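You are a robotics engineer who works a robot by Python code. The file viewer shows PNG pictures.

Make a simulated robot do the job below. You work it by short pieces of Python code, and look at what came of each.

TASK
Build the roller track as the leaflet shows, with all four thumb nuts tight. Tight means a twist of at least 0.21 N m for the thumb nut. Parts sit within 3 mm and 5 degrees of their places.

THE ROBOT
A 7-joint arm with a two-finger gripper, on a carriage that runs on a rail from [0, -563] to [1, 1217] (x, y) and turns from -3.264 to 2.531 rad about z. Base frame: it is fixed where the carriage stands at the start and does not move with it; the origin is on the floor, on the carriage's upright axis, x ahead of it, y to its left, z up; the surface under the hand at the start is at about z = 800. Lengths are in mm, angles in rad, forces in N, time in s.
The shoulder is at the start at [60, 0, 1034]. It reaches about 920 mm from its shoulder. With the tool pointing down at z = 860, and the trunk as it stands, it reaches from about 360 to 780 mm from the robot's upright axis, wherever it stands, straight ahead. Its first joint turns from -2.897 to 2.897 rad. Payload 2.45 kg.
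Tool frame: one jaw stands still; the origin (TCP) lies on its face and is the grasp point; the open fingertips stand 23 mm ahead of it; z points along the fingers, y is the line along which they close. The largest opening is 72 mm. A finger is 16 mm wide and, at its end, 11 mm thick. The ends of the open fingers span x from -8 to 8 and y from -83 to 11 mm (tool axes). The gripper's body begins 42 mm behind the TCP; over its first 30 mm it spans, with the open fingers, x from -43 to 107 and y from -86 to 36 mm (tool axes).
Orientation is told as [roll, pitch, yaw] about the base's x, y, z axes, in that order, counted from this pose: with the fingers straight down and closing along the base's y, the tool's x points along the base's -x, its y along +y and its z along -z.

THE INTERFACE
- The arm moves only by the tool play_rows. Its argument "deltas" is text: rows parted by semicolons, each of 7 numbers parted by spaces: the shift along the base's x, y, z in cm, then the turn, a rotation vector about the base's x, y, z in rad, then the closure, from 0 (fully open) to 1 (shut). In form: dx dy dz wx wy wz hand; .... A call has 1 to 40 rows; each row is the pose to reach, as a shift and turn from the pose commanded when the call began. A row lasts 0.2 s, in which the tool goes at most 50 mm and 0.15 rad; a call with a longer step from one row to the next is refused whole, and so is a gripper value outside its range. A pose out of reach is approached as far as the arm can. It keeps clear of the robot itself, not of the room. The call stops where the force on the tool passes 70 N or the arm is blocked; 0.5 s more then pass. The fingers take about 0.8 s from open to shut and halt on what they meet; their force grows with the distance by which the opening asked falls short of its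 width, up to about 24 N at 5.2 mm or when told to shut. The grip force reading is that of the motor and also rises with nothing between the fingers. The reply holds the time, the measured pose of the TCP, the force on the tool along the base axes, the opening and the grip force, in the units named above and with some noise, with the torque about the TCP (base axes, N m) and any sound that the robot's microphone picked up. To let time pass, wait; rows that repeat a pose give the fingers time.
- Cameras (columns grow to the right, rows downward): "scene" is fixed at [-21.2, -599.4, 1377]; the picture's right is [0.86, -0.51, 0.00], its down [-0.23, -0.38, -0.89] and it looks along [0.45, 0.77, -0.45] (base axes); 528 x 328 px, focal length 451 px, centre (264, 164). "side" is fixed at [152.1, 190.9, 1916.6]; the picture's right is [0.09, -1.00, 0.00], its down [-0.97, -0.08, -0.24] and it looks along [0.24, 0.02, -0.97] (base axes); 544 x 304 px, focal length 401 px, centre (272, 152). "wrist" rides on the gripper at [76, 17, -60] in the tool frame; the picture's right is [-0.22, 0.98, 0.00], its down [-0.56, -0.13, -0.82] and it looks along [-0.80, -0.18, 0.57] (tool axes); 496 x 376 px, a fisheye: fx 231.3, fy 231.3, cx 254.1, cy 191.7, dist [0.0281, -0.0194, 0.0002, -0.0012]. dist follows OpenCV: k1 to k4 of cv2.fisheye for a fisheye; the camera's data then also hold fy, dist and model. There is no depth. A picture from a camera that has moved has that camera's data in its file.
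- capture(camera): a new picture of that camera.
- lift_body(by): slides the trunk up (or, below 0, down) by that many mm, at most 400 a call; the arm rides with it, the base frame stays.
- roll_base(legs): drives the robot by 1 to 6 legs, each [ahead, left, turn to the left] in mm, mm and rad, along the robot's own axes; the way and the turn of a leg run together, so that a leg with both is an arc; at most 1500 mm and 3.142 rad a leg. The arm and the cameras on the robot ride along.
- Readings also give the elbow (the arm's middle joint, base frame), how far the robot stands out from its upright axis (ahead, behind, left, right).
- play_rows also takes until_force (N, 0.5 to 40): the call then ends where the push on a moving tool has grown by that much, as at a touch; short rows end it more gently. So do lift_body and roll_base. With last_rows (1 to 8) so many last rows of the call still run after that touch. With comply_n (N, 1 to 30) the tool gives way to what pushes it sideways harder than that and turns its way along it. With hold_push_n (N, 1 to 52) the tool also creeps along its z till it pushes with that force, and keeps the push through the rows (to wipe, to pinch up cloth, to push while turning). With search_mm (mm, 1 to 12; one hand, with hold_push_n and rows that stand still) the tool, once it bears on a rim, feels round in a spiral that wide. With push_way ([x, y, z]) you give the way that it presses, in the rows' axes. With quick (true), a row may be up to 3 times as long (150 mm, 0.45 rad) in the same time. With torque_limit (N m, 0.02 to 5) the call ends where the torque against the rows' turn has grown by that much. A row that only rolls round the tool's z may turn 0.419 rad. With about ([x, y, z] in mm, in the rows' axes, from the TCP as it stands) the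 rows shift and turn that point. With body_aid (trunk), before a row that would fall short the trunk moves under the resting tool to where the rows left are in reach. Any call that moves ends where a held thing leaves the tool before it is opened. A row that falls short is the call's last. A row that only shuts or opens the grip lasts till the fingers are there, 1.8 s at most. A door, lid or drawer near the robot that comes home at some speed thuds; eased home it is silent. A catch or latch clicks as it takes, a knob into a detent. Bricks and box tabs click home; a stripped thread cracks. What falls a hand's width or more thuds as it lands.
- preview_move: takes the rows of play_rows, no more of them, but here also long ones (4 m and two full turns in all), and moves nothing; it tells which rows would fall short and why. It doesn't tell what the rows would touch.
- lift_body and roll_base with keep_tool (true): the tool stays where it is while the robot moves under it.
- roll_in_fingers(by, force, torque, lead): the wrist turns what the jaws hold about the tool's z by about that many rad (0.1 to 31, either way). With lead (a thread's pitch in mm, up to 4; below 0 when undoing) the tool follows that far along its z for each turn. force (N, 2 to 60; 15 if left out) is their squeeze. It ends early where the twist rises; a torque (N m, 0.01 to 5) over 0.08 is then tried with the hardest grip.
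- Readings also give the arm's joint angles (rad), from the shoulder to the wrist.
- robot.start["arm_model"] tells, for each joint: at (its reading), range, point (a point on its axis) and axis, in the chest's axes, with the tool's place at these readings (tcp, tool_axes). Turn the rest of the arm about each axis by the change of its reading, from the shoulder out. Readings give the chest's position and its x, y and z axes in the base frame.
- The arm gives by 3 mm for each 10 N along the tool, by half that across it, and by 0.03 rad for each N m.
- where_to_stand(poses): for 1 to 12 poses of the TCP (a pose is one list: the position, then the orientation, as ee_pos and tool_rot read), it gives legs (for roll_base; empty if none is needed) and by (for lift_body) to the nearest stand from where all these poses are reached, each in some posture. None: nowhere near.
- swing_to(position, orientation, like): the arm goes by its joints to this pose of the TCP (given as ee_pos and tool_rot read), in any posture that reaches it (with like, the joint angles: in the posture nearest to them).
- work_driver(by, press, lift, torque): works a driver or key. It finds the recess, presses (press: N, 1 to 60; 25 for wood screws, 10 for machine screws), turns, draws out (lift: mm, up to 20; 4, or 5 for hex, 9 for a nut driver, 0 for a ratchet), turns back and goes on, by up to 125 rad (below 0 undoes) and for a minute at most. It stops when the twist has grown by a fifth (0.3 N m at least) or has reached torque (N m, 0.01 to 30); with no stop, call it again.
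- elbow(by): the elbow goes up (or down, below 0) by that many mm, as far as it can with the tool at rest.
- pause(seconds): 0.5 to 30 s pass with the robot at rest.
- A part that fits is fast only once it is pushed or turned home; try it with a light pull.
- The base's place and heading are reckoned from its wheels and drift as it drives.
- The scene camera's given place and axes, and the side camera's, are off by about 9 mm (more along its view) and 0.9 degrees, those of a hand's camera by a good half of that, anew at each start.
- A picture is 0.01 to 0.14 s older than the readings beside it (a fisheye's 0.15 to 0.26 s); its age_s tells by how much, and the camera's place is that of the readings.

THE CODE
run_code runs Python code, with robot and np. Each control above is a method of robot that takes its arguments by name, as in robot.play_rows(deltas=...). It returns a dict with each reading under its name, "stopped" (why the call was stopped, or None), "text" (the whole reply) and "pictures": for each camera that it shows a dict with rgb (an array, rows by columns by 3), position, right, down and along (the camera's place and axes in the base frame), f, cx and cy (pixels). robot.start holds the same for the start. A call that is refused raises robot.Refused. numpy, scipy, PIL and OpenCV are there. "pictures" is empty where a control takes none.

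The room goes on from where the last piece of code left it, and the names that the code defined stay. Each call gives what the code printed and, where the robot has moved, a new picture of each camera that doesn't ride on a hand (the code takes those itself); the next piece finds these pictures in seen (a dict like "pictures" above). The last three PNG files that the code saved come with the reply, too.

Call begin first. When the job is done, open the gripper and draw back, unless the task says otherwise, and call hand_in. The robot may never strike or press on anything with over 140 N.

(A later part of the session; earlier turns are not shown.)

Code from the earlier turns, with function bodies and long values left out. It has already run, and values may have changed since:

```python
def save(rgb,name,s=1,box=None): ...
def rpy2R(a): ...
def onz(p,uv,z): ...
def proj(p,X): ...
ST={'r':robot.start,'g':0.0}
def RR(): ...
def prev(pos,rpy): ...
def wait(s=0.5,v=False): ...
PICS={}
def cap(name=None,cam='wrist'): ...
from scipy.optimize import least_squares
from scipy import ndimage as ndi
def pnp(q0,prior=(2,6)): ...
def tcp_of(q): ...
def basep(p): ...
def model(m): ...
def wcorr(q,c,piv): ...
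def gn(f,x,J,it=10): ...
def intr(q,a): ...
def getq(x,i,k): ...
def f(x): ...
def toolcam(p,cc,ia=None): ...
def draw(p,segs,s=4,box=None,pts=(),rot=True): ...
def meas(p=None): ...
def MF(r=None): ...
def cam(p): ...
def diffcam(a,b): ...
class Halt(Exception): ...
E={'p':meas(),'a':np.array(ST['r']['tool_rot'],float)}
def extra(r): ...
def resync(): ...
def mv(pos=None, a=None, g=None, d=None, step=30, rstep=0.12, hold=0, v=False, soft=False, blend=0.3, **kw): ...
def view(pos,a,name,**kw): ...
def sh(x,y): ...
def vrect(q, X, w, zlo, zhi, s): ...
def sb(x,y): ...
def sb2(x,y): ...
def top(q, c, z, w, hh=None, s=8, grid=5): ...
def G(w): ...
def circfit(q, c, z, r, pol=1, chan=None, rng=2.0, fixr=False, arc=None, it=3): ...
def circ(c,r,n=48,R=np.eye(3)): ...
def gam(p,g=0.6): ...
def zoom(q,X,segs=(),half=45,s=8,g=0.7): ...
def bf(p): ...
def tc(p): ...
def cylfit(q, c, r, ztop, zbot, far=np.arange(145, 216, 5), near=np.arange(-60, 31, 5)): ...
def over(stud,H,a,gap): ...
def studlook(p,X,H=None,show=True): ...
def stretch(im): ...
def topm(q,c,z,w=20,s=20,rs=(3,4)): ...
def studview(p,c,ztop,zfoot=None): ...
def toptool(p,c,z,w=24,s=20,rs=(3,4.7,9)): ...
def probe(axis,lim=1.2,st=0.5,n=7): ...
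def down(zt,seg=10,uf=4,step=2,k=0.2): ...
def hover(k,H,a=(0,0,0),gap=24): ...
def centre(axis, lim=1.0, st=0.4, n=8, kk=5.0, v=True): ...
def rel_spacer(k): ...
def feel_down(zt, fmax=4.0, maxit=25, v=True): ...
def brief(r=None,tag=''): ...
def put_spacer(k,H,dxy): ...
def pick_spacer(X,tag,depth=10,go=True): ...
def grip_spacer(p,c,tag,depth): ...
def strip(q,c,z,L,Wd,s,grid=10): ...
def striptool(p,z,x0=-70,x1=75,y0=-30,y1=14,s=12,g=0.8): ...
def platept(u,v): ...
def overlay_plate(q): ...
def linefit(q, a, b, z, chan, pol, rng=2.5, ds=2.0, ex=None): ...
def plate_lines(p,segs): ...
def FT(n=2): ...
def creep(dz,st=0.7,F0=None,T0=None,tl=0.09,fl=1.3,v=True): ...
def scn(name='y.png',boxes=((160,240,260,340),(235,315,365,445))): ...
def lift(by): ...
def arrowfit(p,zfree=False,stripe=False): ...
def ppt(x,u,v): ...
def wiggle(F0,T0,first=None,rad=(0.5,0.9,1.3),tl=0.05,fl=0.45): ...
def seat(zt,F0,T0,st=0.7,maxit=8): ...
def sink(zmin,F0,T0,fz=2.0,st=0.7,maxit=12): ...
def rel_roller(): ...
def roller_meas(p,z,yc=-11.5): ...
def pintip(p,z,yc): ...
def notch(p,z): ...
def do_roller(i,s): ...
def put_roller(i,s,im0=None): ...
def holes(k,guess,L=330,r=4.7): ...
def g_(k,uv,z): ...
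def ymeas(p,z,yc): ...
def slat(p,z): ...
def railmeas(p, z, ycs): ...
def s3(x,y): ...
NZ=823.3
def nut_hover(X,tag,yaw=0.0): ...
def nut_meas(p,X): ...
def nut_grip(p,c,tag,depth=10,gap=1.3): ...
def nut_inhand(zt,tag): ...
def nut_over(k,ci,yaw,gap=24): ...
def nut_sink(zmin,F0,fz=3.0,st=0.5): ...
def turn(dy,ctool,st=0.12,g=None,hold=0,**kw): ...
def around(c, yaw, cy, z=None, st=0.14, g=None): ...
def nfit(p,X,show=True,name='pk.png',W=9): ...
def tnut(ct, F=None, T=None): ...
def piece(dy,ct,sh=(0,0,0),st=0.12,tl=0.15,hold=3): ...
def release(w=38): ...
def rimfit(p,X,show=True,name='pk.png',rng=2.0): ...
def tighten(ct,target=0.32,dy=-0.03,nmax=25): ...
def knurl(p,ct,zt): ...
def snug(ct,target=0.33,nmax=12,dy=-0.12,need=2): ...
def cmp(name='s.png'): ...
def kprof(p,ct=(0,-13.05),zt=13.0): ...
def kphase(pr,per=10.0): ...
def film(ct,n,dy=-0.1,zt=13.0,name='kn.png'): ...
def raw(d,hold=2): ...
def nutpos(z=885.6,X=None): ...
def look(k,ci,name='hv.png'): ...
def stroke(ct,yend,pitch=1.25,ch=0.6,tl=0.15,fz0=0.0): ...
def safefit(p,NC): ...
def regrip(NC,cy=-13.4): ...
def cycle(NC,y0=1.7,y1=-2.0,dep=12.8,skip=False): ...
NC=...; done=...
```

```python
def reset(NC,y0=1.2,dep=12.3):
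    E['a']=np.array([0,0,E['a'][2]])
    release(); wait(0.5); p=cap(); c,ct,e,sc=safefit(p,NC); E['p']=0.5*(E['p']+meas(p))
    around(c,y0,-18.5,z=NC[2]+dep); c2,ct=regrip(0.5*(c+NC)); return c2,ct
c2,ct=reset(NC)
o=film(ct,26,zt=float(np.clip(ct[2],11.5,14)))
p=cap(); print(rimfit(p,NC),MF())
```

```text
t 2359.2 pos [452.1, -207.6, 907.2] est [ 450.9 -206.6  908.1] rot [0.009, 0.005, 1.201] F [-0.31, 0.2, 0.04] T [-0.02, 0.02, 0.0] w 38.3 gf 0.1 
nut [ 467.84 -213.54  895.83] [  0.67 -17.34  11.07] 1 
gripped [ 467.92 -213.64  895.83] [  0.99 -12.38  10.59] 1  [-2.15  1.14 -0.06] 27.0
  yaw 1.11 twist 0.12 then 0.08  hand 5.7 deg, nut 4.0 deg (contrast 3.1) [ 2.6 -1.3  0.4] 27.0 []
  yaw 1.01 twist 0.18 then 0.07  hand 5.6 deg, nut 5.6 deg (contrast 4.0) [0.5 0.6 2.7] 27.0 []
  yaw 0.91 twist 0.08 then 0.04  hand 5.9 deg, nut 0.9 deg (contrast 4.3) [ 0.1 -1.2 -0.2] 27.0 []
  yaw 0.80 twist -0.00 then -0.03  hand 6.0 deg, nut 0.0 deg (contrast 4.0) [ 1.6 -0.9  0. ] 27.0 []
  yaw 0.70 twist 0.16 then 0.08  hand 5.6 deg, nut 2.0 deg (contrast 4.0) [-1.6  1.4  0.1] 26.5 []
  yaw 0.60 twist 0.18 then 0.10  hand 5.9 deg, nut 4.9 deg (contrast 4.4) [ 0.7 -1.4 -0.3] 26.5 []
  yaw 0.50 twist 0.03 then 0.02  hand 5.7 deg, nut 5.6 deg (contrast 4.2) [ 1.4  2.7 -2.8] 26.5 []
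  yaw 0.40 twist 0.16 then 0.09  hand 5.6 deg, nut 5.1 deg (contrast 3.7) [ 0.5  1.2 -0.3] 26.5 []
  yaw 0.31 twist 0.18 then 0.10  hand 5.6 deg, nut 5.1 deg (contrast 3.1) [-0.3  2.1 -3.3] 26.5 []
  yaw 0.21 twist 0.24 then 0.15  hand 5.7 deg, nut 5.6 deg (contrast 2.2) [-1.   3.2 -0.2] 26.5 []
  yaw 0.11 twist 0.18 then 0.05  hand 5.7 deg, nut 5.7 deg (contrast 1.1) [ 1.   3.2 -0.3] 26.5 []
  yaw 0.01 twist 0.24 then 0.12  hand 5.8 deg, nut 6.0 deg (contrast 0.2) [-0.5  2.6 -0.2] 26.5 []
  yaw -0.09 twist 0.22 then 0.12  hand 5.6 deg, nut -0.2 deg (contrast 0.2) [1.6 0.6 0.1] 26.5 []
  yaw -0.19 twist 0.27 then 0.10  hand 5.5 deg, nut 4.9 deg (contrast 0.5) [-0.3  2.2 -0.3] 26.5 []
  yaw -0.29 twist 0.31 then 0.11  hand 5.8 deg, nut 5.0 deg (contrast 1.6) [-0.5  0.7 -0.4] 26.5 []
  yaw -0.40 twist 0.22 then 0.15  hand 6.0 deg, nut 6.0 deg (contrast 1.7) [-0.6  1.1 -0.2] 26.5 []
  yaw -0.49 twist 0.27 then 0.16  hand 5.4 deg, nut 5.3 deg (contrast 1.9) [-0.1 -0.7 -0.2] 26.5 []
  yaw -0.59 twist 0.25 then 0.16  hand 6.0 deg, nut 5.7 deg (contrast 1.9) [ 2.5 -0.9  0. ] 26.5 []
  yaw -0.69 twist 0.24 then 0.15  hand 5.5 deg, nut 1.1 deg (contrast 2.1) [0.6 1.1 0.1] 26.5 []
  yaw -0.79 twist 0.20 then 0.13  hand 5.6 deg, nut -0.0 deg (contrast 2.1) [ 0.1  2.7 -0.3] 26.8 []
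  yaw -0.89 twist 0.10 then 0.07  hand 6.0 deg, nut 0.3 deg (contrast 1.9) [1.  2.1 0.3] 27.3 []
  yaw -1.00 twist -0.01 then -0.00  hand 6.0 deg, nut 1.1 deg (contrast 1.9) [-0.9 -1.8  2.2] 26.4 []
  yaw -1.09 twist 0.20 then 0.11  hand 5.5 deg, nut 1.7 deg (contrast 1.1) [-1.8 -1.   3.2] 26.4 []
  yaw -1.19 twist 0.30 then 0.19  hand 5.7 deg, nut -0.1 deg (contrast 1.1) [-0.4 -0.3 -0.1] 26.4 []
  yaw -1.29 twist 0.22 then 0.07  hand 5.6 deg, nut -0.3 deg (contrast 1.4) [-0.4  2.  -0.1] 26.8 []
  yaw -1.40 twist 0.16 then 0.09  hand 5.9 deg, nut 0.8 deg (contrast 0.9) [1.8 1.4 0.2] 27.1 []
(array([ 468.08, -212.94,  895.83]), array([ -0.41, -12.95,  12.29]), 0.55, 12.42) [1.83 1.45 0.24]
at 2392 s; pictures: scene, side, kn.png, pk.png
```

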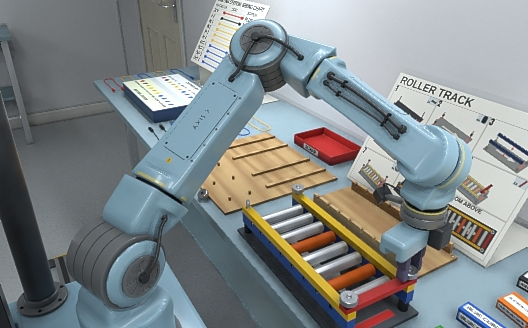

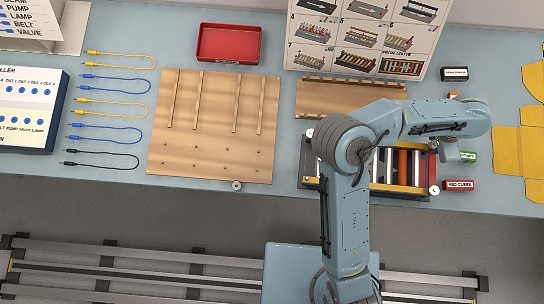

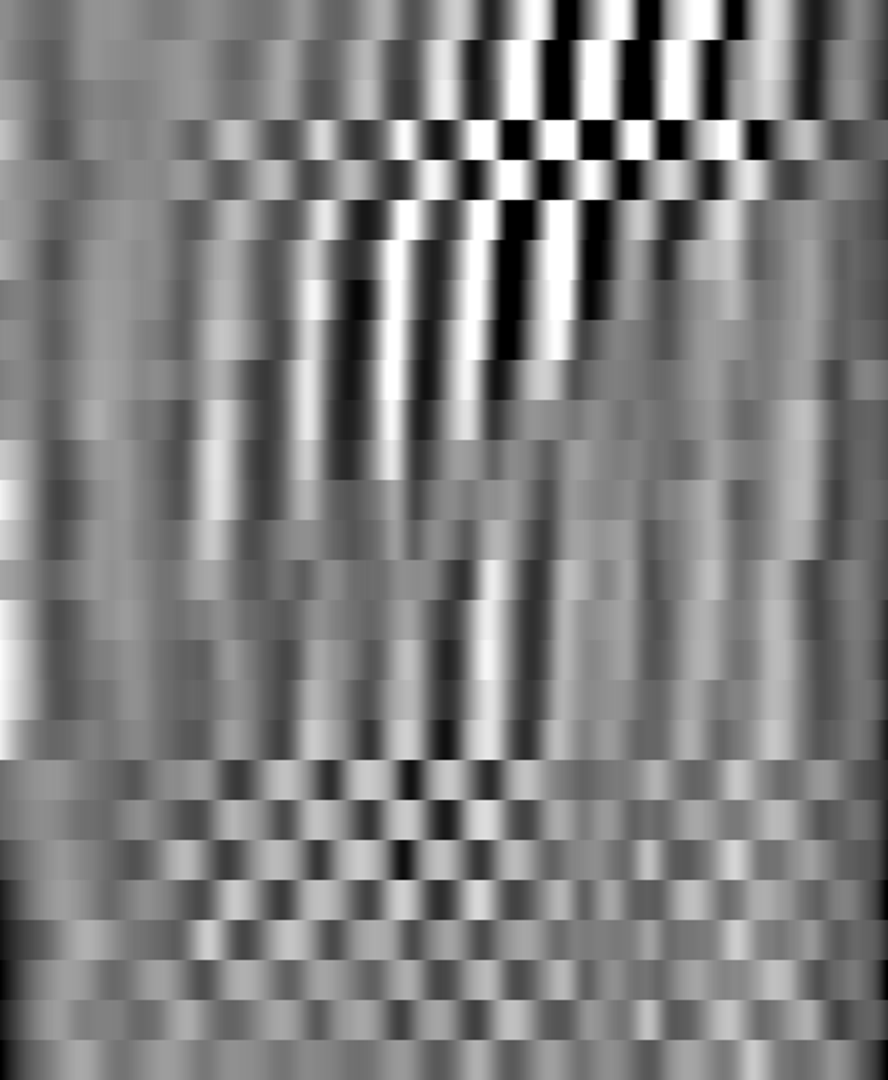

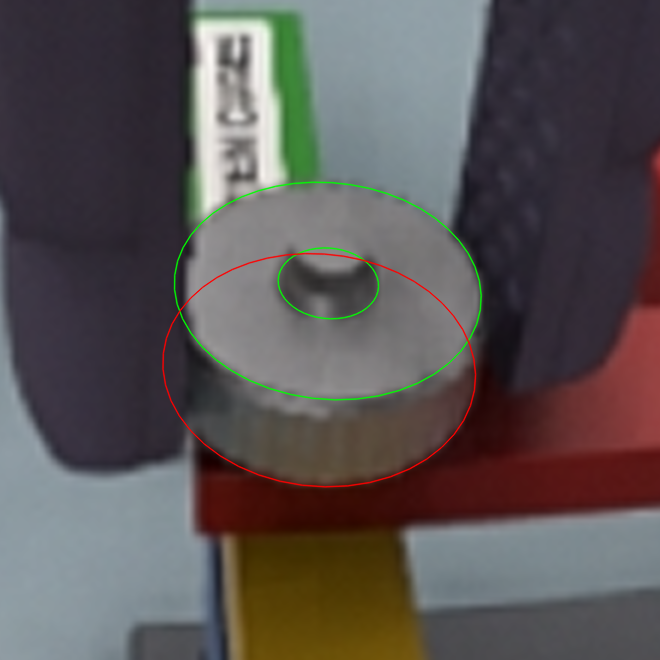

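```python
o=film(ct,6,zt=12.3)
release(); wait(0.5,True)
mv(d=[0,0,20],step=5); mv(pos=[None,None,975]); E['a']=np.array([0,0,E['a'][2]])
mv([460,-100,975],[0,0,0]); mv([420,200,975]); mv([380,320,920])
p1=view([340,326,870],[0,0,0],'n3a',v=True); 
p2=view([375,326,860],[0,0,0],'n3b',v=True)
X3=np.array([325,309,816.])
save(np.hstack([zoom(cam(p),X3,[],50,7,1.0) for p in (p1,p2)]),'pk.png'); save(p1['rgb'],'w.png',2)
```

```text
yaw -1.50 twist 0.11 then 0.12  hand 5.7 deg, nut 0.4 deg (contrast 0.9) [ 2.2  1.6 -0.1] 26.6 []
  yaw -1.60 twist 0.05 then 0.04  hand 5.7 deg, nut -0.2 deg (contrast 1.1) [ 1.9 -0.5  2.8] 26.4 []
  yaw -1.70 twist 0.28 then 0.16  hand 5.7 deg, nut 3.6 deg (contrast 1.1) [ 0.5 -0.8  0.1] 26.4 []
  yaw -1.79 twist 0.28 then 0.11  hand 5.4 deg, nut 3.2 deg (contrast 1.3) [2.2 0.5 0.1] 26.4 []
  yaw -1.90 twist 0.23 then 0.14  hand 6.0 deg, nut 1.2 deg (contrast 1.1) [2.  0.9 0.2] 26.8 []
  yaw -1.99 twist 0.16 then 0.10  hand 5.5 deg, nut 7.3 deg (contrast 1.1) [ 1.3 -0.7 -0.2] 26.8 []
 t 2400.7 pos [484.9, -220.3, 908.3] est [ 483.4 -219.3  908.5] rot [0.006, 0.0, -1.999] F [-0.29, -0.2, -0.46] T [0.01, 0.0, 0.0] w 38.1 gf 0.1 
 t 2412.6 pos [338.8, 325.0, 869.2] est [339.6 325.7 869.8] rot [0.005, 0.004, 0.003] F [0.1, 0.0, -0.6] T [0.01, -0.02, 0.04] w 38.1 gf 0.0 
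 t 2414.0 pos [376.3, 325.8, 860.4] est [375.4 325.9 860.1] rot [-0.001, -0.001, 0.001] F [-0.4, -1.1, -0.5] T [-0.02, -0.01, 0.03] w 38.1 gf 0.0
at 2414 s; pictures: scene, side, kn.png, pk.png, w.png
```

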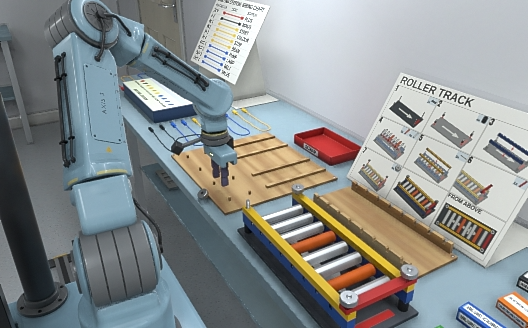

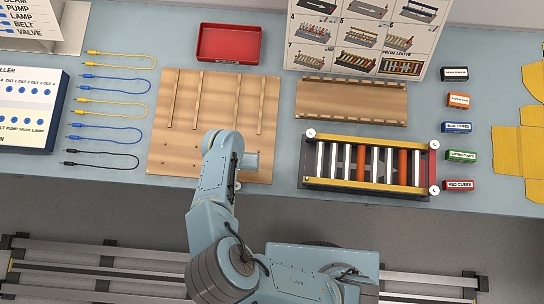

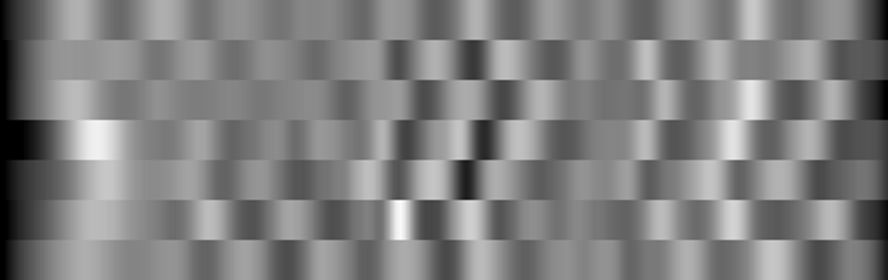

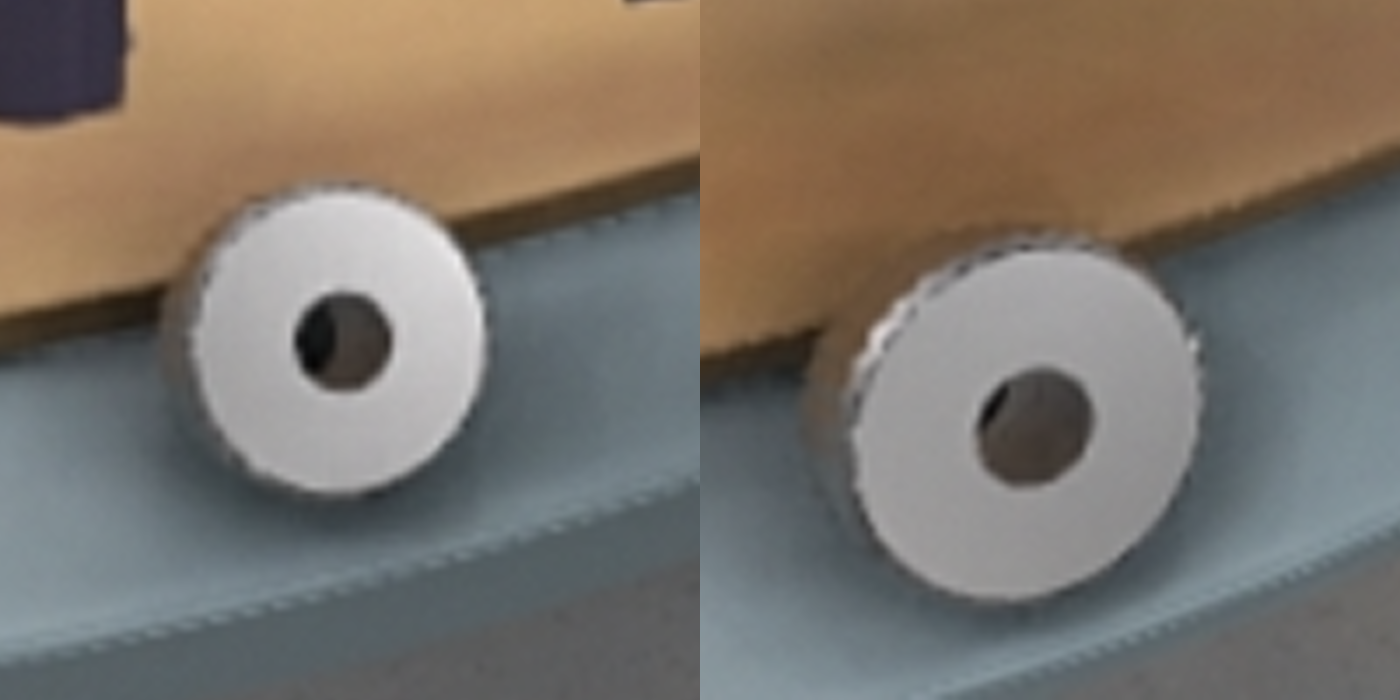

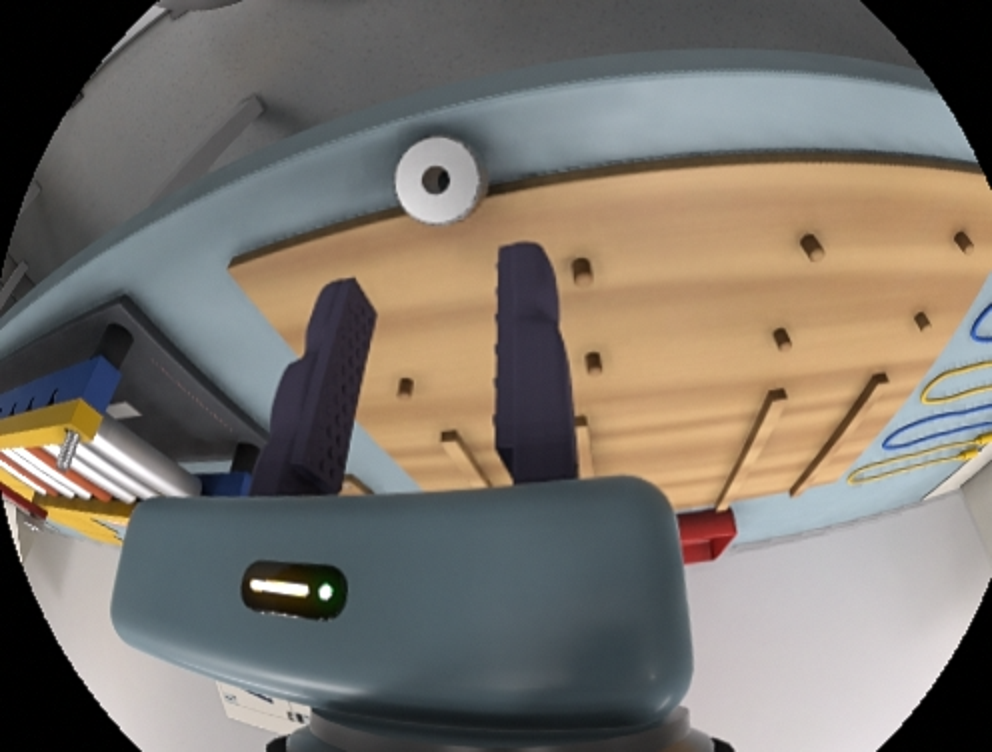

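```python
p3=view([315,326,880],[0,0,0],'n3c',v=True)
mv([345,345,900],[0,0,0]); p4=view([345,335,865],[0,0,-1.2],'n3d',v=True)
def frame(n):
    n=np.array(n,float)/np.linalg.norm(n); u=np.cross([0,1,0],n); u/=np.linalg.norm(u); return u,np.cross(n,u),n
def c3d(c,n,r,th=None):
    u,v,n=frame(n); th=np.radians(np.arange(0,361,6) if th is None else th); return c+r*(np.cos(th)[:,None]*u+np.sin(th)[:,None]*v)
def nrm(x): return np.array([np.tan(x[3]),np.tan(x[4]),1.0])/np.linalg.norm([np.tan(x[3]),np.tan(x[4]),1.0])
def ray(q,U): 
    X=np.array([onz(q,u,700.) for u in U]); d=X-q['position']; return d/np.linalg.norm(d,axis=1)[:,None]
def edges(q,x,r,pol,rng):
    ch=q['rgb'].astype(float).mean(2); u,v,n=frame(nrm(x)); out=[]
    for th in np.radians(np.arange(0,360,8)):
        e=np.cos(th)*u+np.sin(th)*v; ss=np.arange(max(r-rng-0.8,0),r+rng+0.81,0.1); X=x[:3]+ss[:,None]*e; U=proj(q,X)
        pr=ndi.map_coordinates(ch,[U[:,1],U[:,0]],order=1); g=pol*np.gradient(ndi.gaussian_filter1d(pr,2.5))*10; j=np.argmax(g[6:-6])+6
        if g[j]>8: w=np.maximum(g[j-6:j+7]-0.4*g[j],0); s=(ss[j-6:j+7]*w).sum()/w.sum(); out.append(x[:3]+s*e)
    d=np.array(out)-q['position']; return d/np.linalg.norm(d,axis=1)[:,None]
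def fit3(qs,x,its=(3,2,1.2,1.0)):
    for rng in its:
        D=[(q,edges(q,x,13.0,-1,rng),13.0) for q in qs]+[(q,edges(q,x,4.27,1,min(rng,2)),4.27) for q in qs]
        def res(x):
            n=nrm(x); o=[]
            for q,d,r in D:
                t=((x[:3]-q['position'])@n)/(d@n); o.append(np.linalg.norm(q['position']+t[:,None]*d-x[:3],axis=1)-r)
            return np.concatenate(o)
        s=least_squares(res,x,loss='cauchy',f_scale=0.25); x=s.x
    return x,np.median(np.abs(s.fun))
x0=np.array([325,309,816,-0.6,0.0])
for p in (p1,p2,p3,p4): print(fit3([cam(p)],x0))
x,e=fit3([cam(p) for p in (p1,p2,p3,p4)],x0); print(x,e,nrm(x))
save(np.hstack([zoom(cam(p),x[:3],[(c3d(x[:3],nrm(x),13),(0,255,0)),(c3d(x[:3],nrm(x),4.27),(0,255,0)),(c3d(x[:3]-10*nrm(x),nrm(x),14),(255,0,0))],45,5,1.0) for p in (p1,p2,p3,p4)]),'pk.png')
```

```text
t 2415.6 pos [316.1, 325.6, 879.4] est [315.3 325.9 879.8] rot [-0.001, -0.003, -0.001] F [-1.0, -0.4, -0.2] T [0.01, 0.04, 0.0] w 38.1 gf 0.1 
 t 2419.3 pos [345.5, 334.8, 864.3] est [345.2 334.9 864.8] rot [0.002, -0.002, -1.198] F [0.9, -0.6, -0.3] T [0.01, 0.02, 0.01] w 38.1 gf 0.2 
(array([324.44, 309.04, 816.91,  -0.59,  -0.08]), np.float64(0.05898779531277443))
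(array([324.73, 310.14, 817.56,  -0.59,  -0.07]), np.float64(0.09380197063015716))
(array([325.12, 308.96, 817.6 ,  -0.58,  -0.09]), np.float64(0.07131862421739443))
(array([325.68, 307.13, 815.18,  -0.62,  -0.04]), np.float64(0.10895928787908504))
[325.33 308.81 815.69  -0.54   0.01] 0.42496880234902434 [-0.52  0.01  0.86]
at 2420 s; pictures: scene, side, pk.png
```

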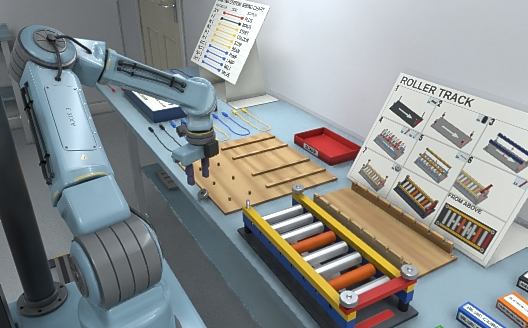

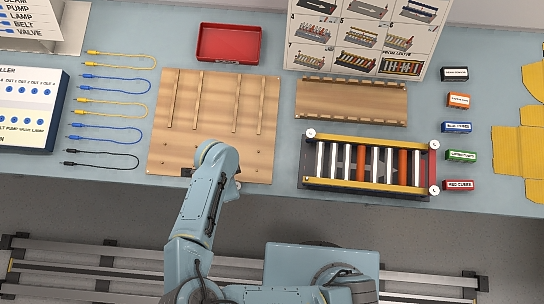

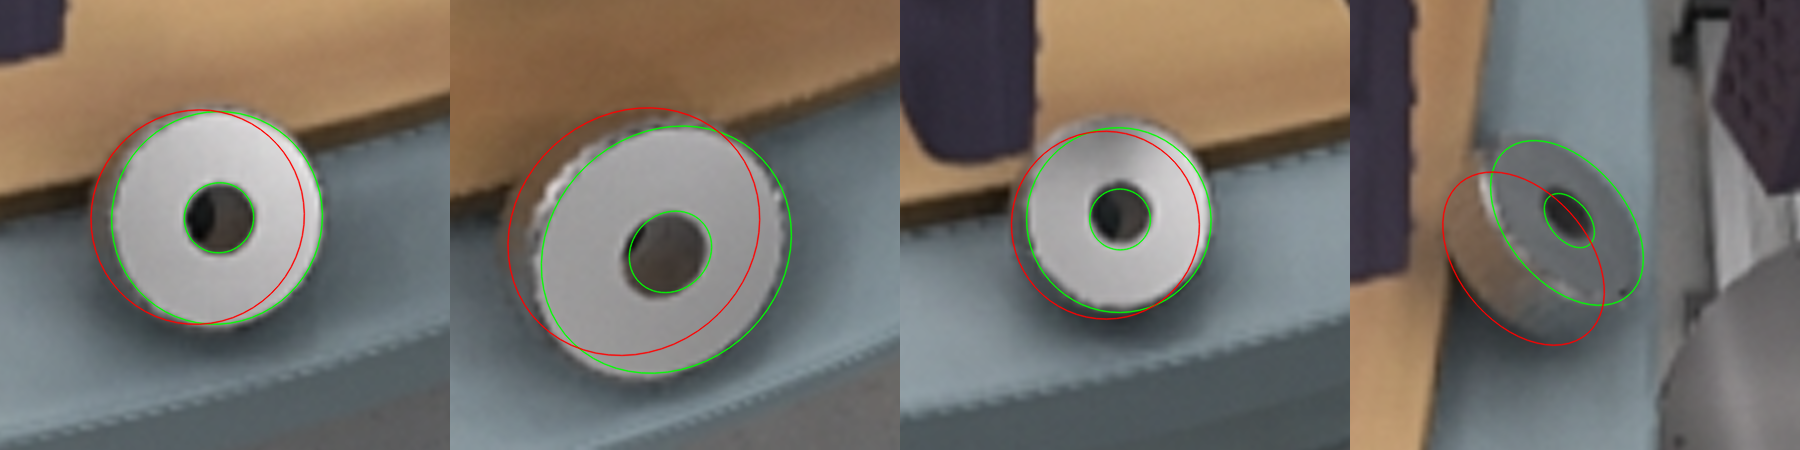

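```python
mv([345,335,900]); mv([345,326,900],[0,0,0])
c3=np.array([324.8,309.2,817.0]); n3=nrm([0,0,0,-0.59,-0.03])
for pt in (-0.59,-0.45,-0.3):
    R=rpy2R([0,pt,0]); t=c3-R@np.array([0,-16,14]); print(pt,t,R[:,2]); prev(t,[0,pt,0])
```

```text
-0.59 [317.01 325.2  828.63] [ 0.56  0.   -0.83]
every row is in reach
-0.45 [318.71 325.2  829.61] [ 0.43  0.   -0.9 ]
every row is in reach
-0.3 [320.66 325.2  830.37] [ 0.3   0.   -0.96]
every row is in reach
at 2423 s; pictures: scene, side
```

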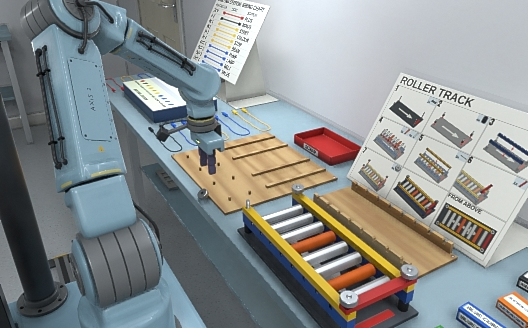

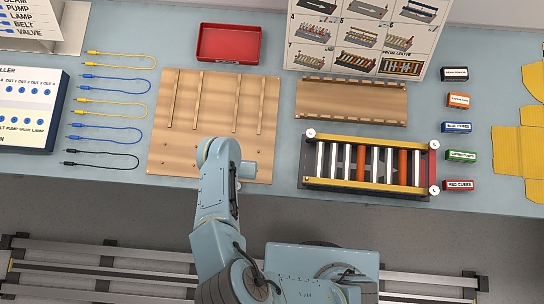

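```python
A3=[0,-0.59,0]; R=rpy2R(A3); t=c3-R@np.array([0,-18,38])
mv([320,326,890],A3,g=G(38)); p=view(t,A3,'n3e',step=10,v=True); print(ST['r']['joint angles'],ST['r']['elbow'])
def tilted(p,x0):
    x,e=fit3([cam(p)],x0); t,R=bf(p); print(x,e,'in tool',R.T@(x[:3]-t),'normal',R.T@nrm(x))
    save(zoom(cam(p),x[:3],[(c3d(x[:3],nrm(x),13),(0,255,0)),(c3d(x[:3],nrm(x),4.27),(0,255,0)),(c3d(x[:3]-10*nrm(x),nrm(x),14),(255,0,0))],55,7,1.0),'pk.png'); return x
x=tilted(p,np.r_[c3,-0.59,-0.03]); save(p['rgb'],'w.png',2)
```

```text
t 2428.2 pos [303.3, 326.2, 849.8] est [303.6 326.9 848.9] rot [0.004, -0.593, -0.003] F [-0.3, -0.6, 1.1] T [0.03, 0.01, 0.02] w 38.1 gf 0.1 
[-1.854, 0.592, -0.873, 2.34, -0.672, 0.175, 1.705] [19.5, 243.7, 1258.8]
[324.69 309.22 817.68  -0.57  -0.07] 0.05740376304520822 in tool [  0.52 -17.82  38.55] normal [-0.02 -0.06 -1.  ]
at 2429 s; pictures: scene, side, pk.png, w.png
```

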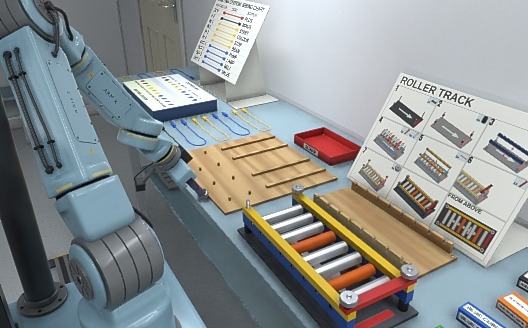

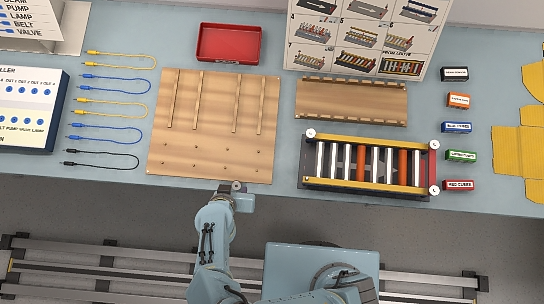

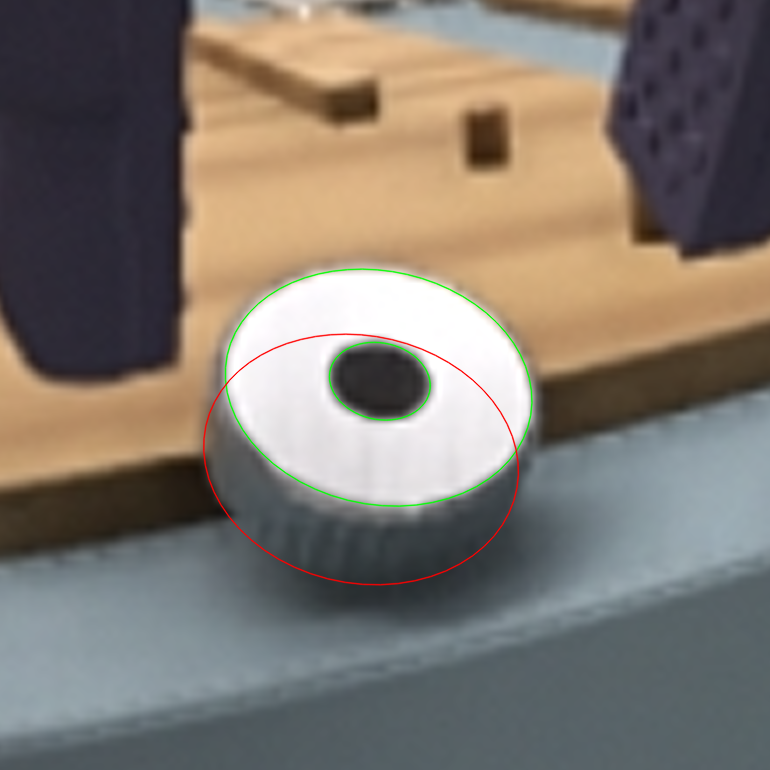

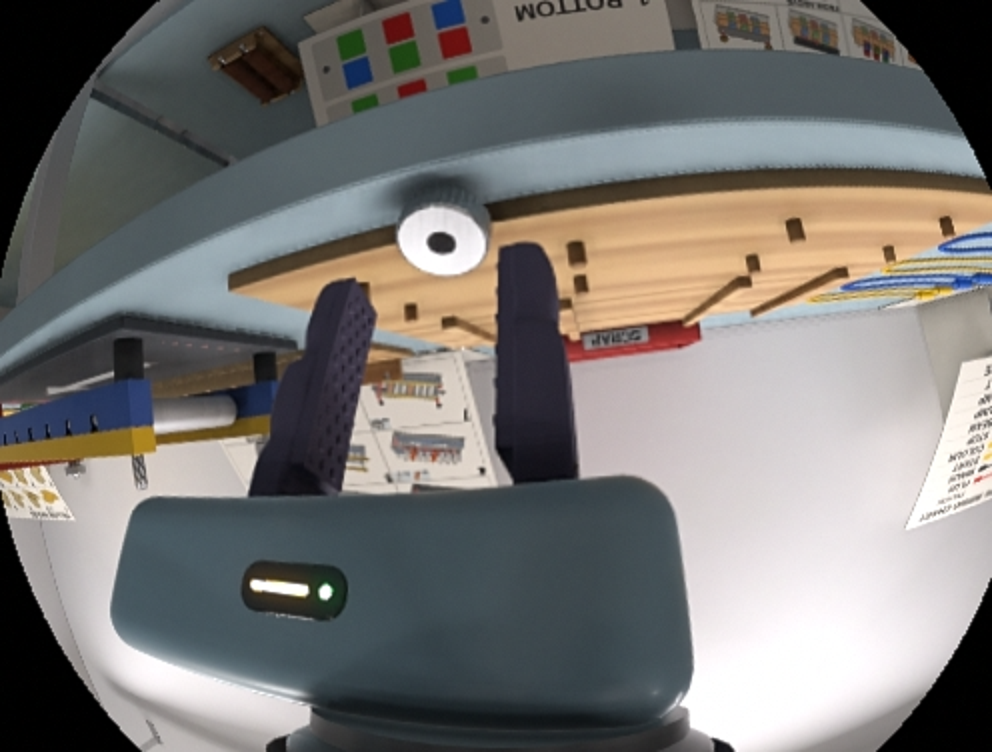

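```python
R=rpy2R(E['a']); mv(d=R@np.array([0.5,-1.5,13]),step=4,hold=2,blend=0); wait(0.5); p=cap(); x=tilted(p,x); t,Rr=bf(p); ctl=Rr.T@(x[:3]-t)
assert abs(ctl[0])<3 and -19<ctl[1]<-14.5 and 22<ctl[2]<29
mv(d=R@np.array([ctl[0],ctl[1]+16,0]),hold=1,blend=0); r=mv(d=R@np.array([0,0,ctl[2]-13.8]),step=3,until_force=4.5,blend=0,v=True)
wait(0.5,True); p=cap(); x=tilted(p,x)
```

```text
[324.08 309.24 817.56  -0.58  -0.07] 0.08219339543861315 in tool [ -0.67 -17.81  24.6 ] normal [-0.01 -0.06 -1.  ]
 t 2432.4 pos [316.7, 324.5, 829.8] est [316.9 323.6 829.3] rot [0.004, -0.593, -0.003] F [0.9, -0.3, -0.4] T [0.03, 0.03, -0.02] w 38.1 gf 0.1 
 t 2432.9 pos [316.8, 324.5, 829.7] est [316.9 323.6 829.3] rot [0.004, -0.593, -0.003] F [0.01, -0.2, 0.02] T [0.01, -0.01, 0.0] w 38.1 gf 0.1 
[324.23 309.56 817.69  -0.57  -0.07] 0.05895646909902741 in tool [  0.22 -15.59  14.12] normal [-0.02 -0.06 -1.  ]
at 2433 s; pictures: scene, side, pk.png
```

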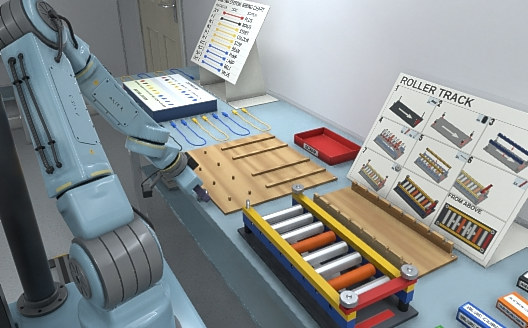

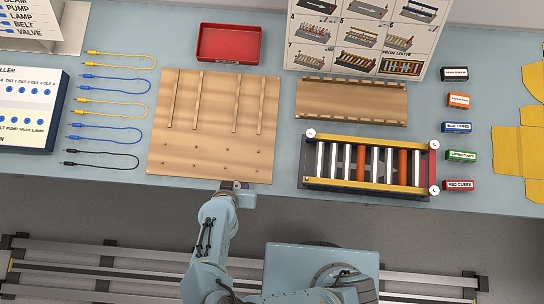

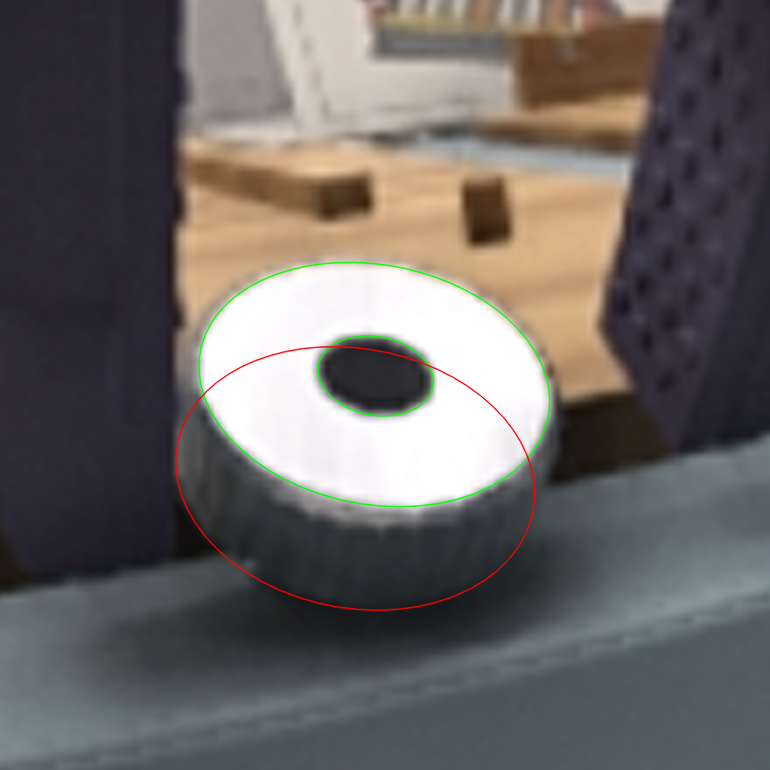

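```python
mv(g=1,hold=6,blend=0,v=True); p=cap(); x=tilted(p,x)
assert 25.5<ST['r']['gripper_width']<28
mv(d=[-2,0,8],step=3,blend=0); mv(d=[5,0,45],step=12); wait(0.5,True)
p=cap(); t,Rr=bf(p); x=tilted(p,np.r_[t+Rr@np.array([0,-13,14]),-0.58,0])
```

```text
t 2434.9 pos [316.8, 324.4, 829.8] est [316.9 323.6 829.3] rot [0.002, -0.593, -0.003] F [0.18, -0.29, 0.03] T [-0.01, 0.0, -0.03] w 26.5 gf 24.0 
[323.43 312.46 818.18  -0.56   0.03] 0.07513715921128084 in tool [  0.67 -12.53  13.39] normal [-0.04  0.03 -1.  ]
 t 2437.9 pos [318.8, 325.0, 882.4] est [319.6 324.  882.3] rot [0.004, -0.593, -0.003] F [0.06, 0.16, -0.72] T [0.01, 0.0, -0.01] w 26.5 gf 23.9 
[325.72 312.62 871.21  -0.56   0.02] 0.09864394811339539 in tool [  0.59 -12.57  13.48] normal [-0.03  0.02 -1.  ]
at 2438 s; pictures: scene, side, pk.png
```

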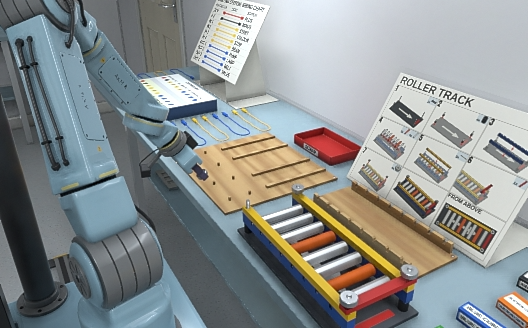

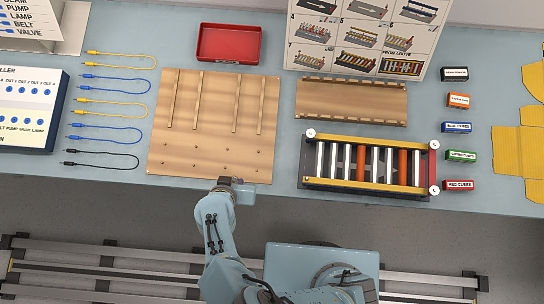

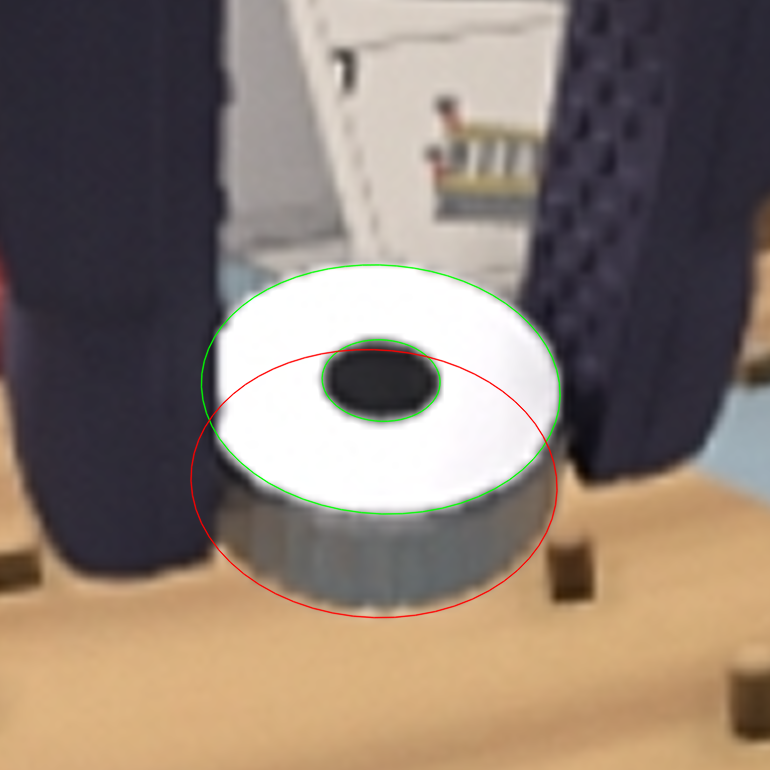

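```python
mv([400,320,930],[0,0,0],step=20,rstep=0.08,v=True); print(ST['r']['joint angles']); wait(0.5); cap('n3f')
for k in ('n4c','n1c','n3f'):
    p=PICS[k]; t,Rr=bf(p); x,e=fit3([cam(p)],np.r_[t+Rr@np.array([0,-13,13.4]),0,0],its=(1.2,1.0,0.8)); print(k,Rr.T@(x[:3]-t),np.round(Rr.T@nrm(x),3),e)
save(np.hstack([zoom(tc(PICS[k]),np.array([0,-13,18.]),[],45,7,0.9) for k in ('n4c','n1c','n3f')]),'pk.png')
```

```text
t 2440.0 pos [401.0, 319.8, 929.3] est [400.3 319.9 929.8] rot [0.002, 0.003, -0.001] F [0.2, -0.3, -0.4] T [0.03, 0.02, 0.03] w 26.5 gf 24.1 
[-0.845, 0.41, -0.119, 1.868, -0.206, 1.014, 0.422]
n4c [ -0.54 -12.79  14.04] [ 0.  0. -1.] 0.09216943685328438
n1c [  0.39 -12.93  12.55] [-0.05  0.04 -1.  ] 0.10698337995532903
n3f [ -0.24 -12.9   14.39] [-0.03  0.05 -1.  ] 0.10159021669438761
at 2441 s; pictures: scene, side, pk.png
```

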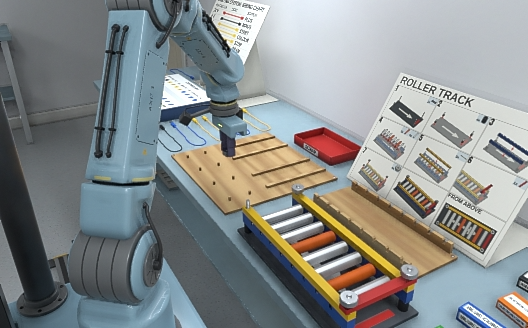

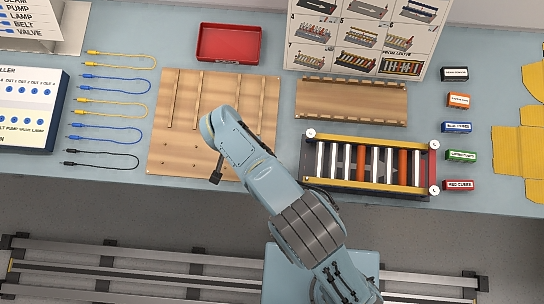

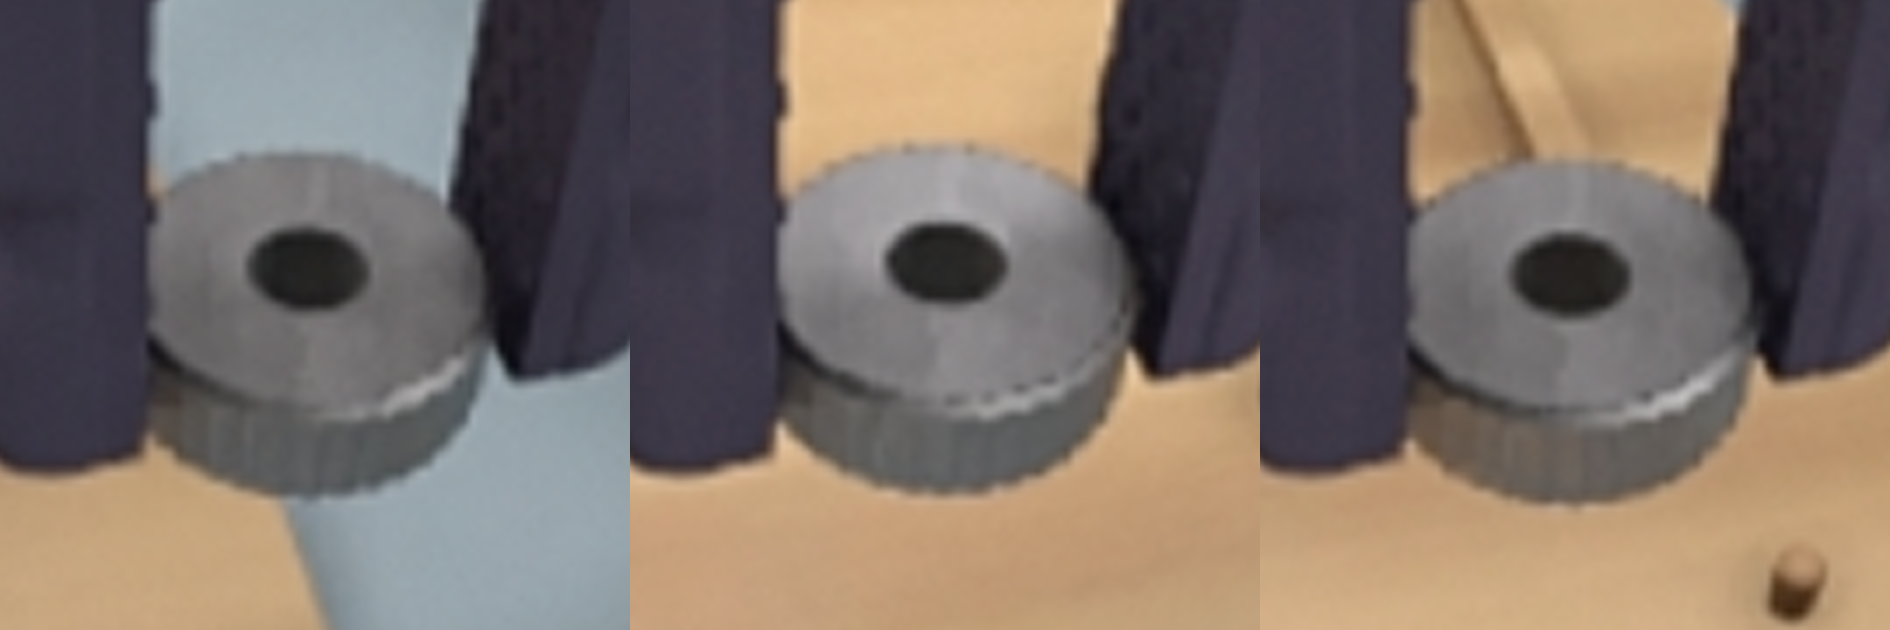

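```python
mv([398,315,850],[0,0,0],step=20); F0,T0=FT(2); mv(pos=[None,None,841],step=3,blend=0,hold=1)
ok,F,T=creep(-6,0.6,F0,T0,tl=0.12,fl=1.5); brief(); zc=meas()[2]; print(ok,zc)
mv(g=G(38),hold=4,blend=0); mv(d=[0,2.5,0],hold=2,blend=0); mv(d=[0,0,20],step=4,hold=2,blend=0); wait(0.5); p=cap('n3g')
t,Rr=bf(p); X=t+Rr@np.array([0,-15.5,0]); X[2]=NZ; p,c,r_=nut_meas(p,X)
```

```text
z 837.4 [0.11 0.23 2.41] [-0.02 -0.02  0.01]
 t 2450.7 pos [397.6, 315.9, 838.3] est [398.  315.  837.4] rot [-0.002, 0.0, 0.0] F [0.4, 0.34, 1.93] T [-0.02, -0.01, 0.0] w 26.5 gf 24.0 
False 838.4685502752927
[397.94 302.71 823.3 ] 4.376477717256445 0.06468361071752016 [397.53 302.79 823.3 ] 12.812357020624448 0.18014017263444515
at 2455 s; pictures: scene, side, pk.png
```

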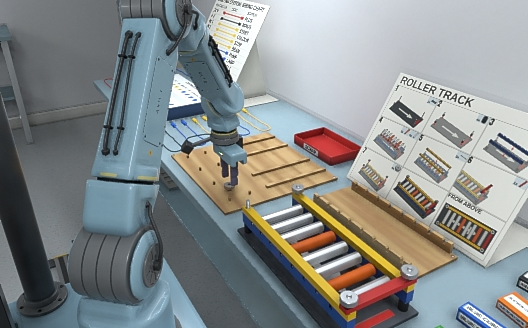

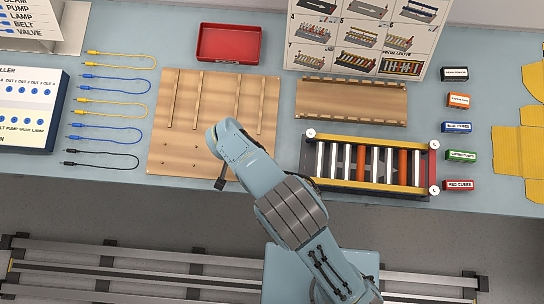

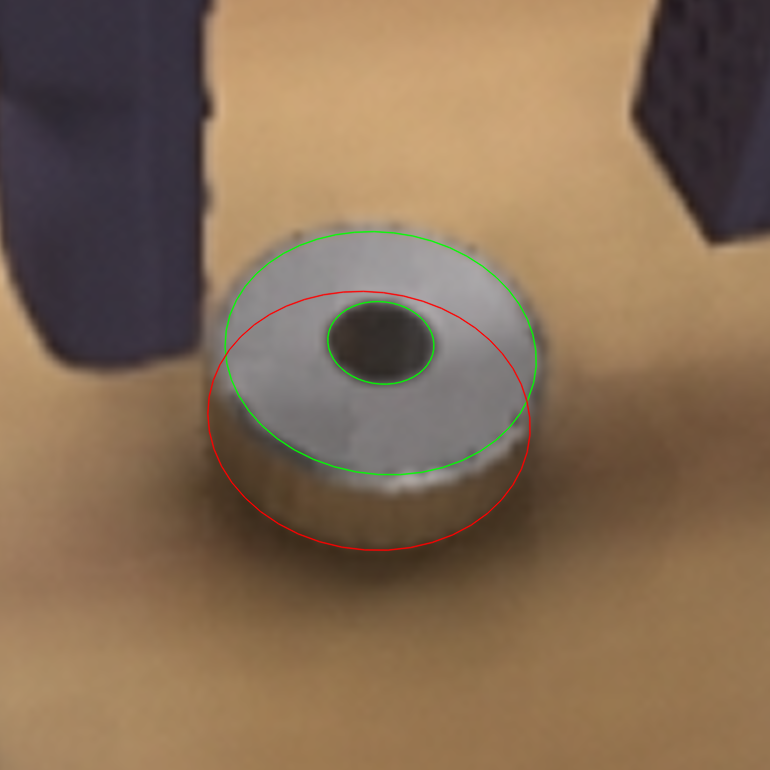

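```python
ci=nut_grip(p,c,'n3',depth=10,gap=1.7); print(ci)
assert 25.5<ST['r']['gripper_width']<28
hb=nut_over('NL',ci,1.7)
```

```text
t 2458.6 pos [398.9, 318.1, 835.2] est [397.8 317.4 835.3] rot [-0.002, 0.0, 0.002] F [-0.11, -0.47, 0.37] T [-0.01, 0.04, 0.01] w 26.6 gf 23.9 
 t 2461.4 pos [398.0, 318.7, 882.6] est [397.9 317.7 883.1] rot [-0.002, 0.0, 0.002] F [-0.03, 0.08, -0.49] T [-0.02, 0.01, -0.02] w 26.6 gf 23.6 
in hand [ -0.13 -13.36  12.65] 4.378018591893783 0.028596966164885274 [  1.61 -13.12  12.65] 13.237444170990106 0.16010095475856012
[ -0.13 -13.36  12.65]
 t 2467.5 pos [336.0, 119.5, 939.1] est [336.5 118.9 939.4] rot [0.002, -0.002, 1.699] F [0.0, -0.5, -0.1] T [0.03, -0.01, 0.02] w 26.6 gf 24.1 
[-0.414, 0.047, -0.01, 2.37, -0.216, 0.845, -1.52]
held [348.85 121.39 912.66]
at 2468 s; pictures: scene, side, pk.png, hv.png
```

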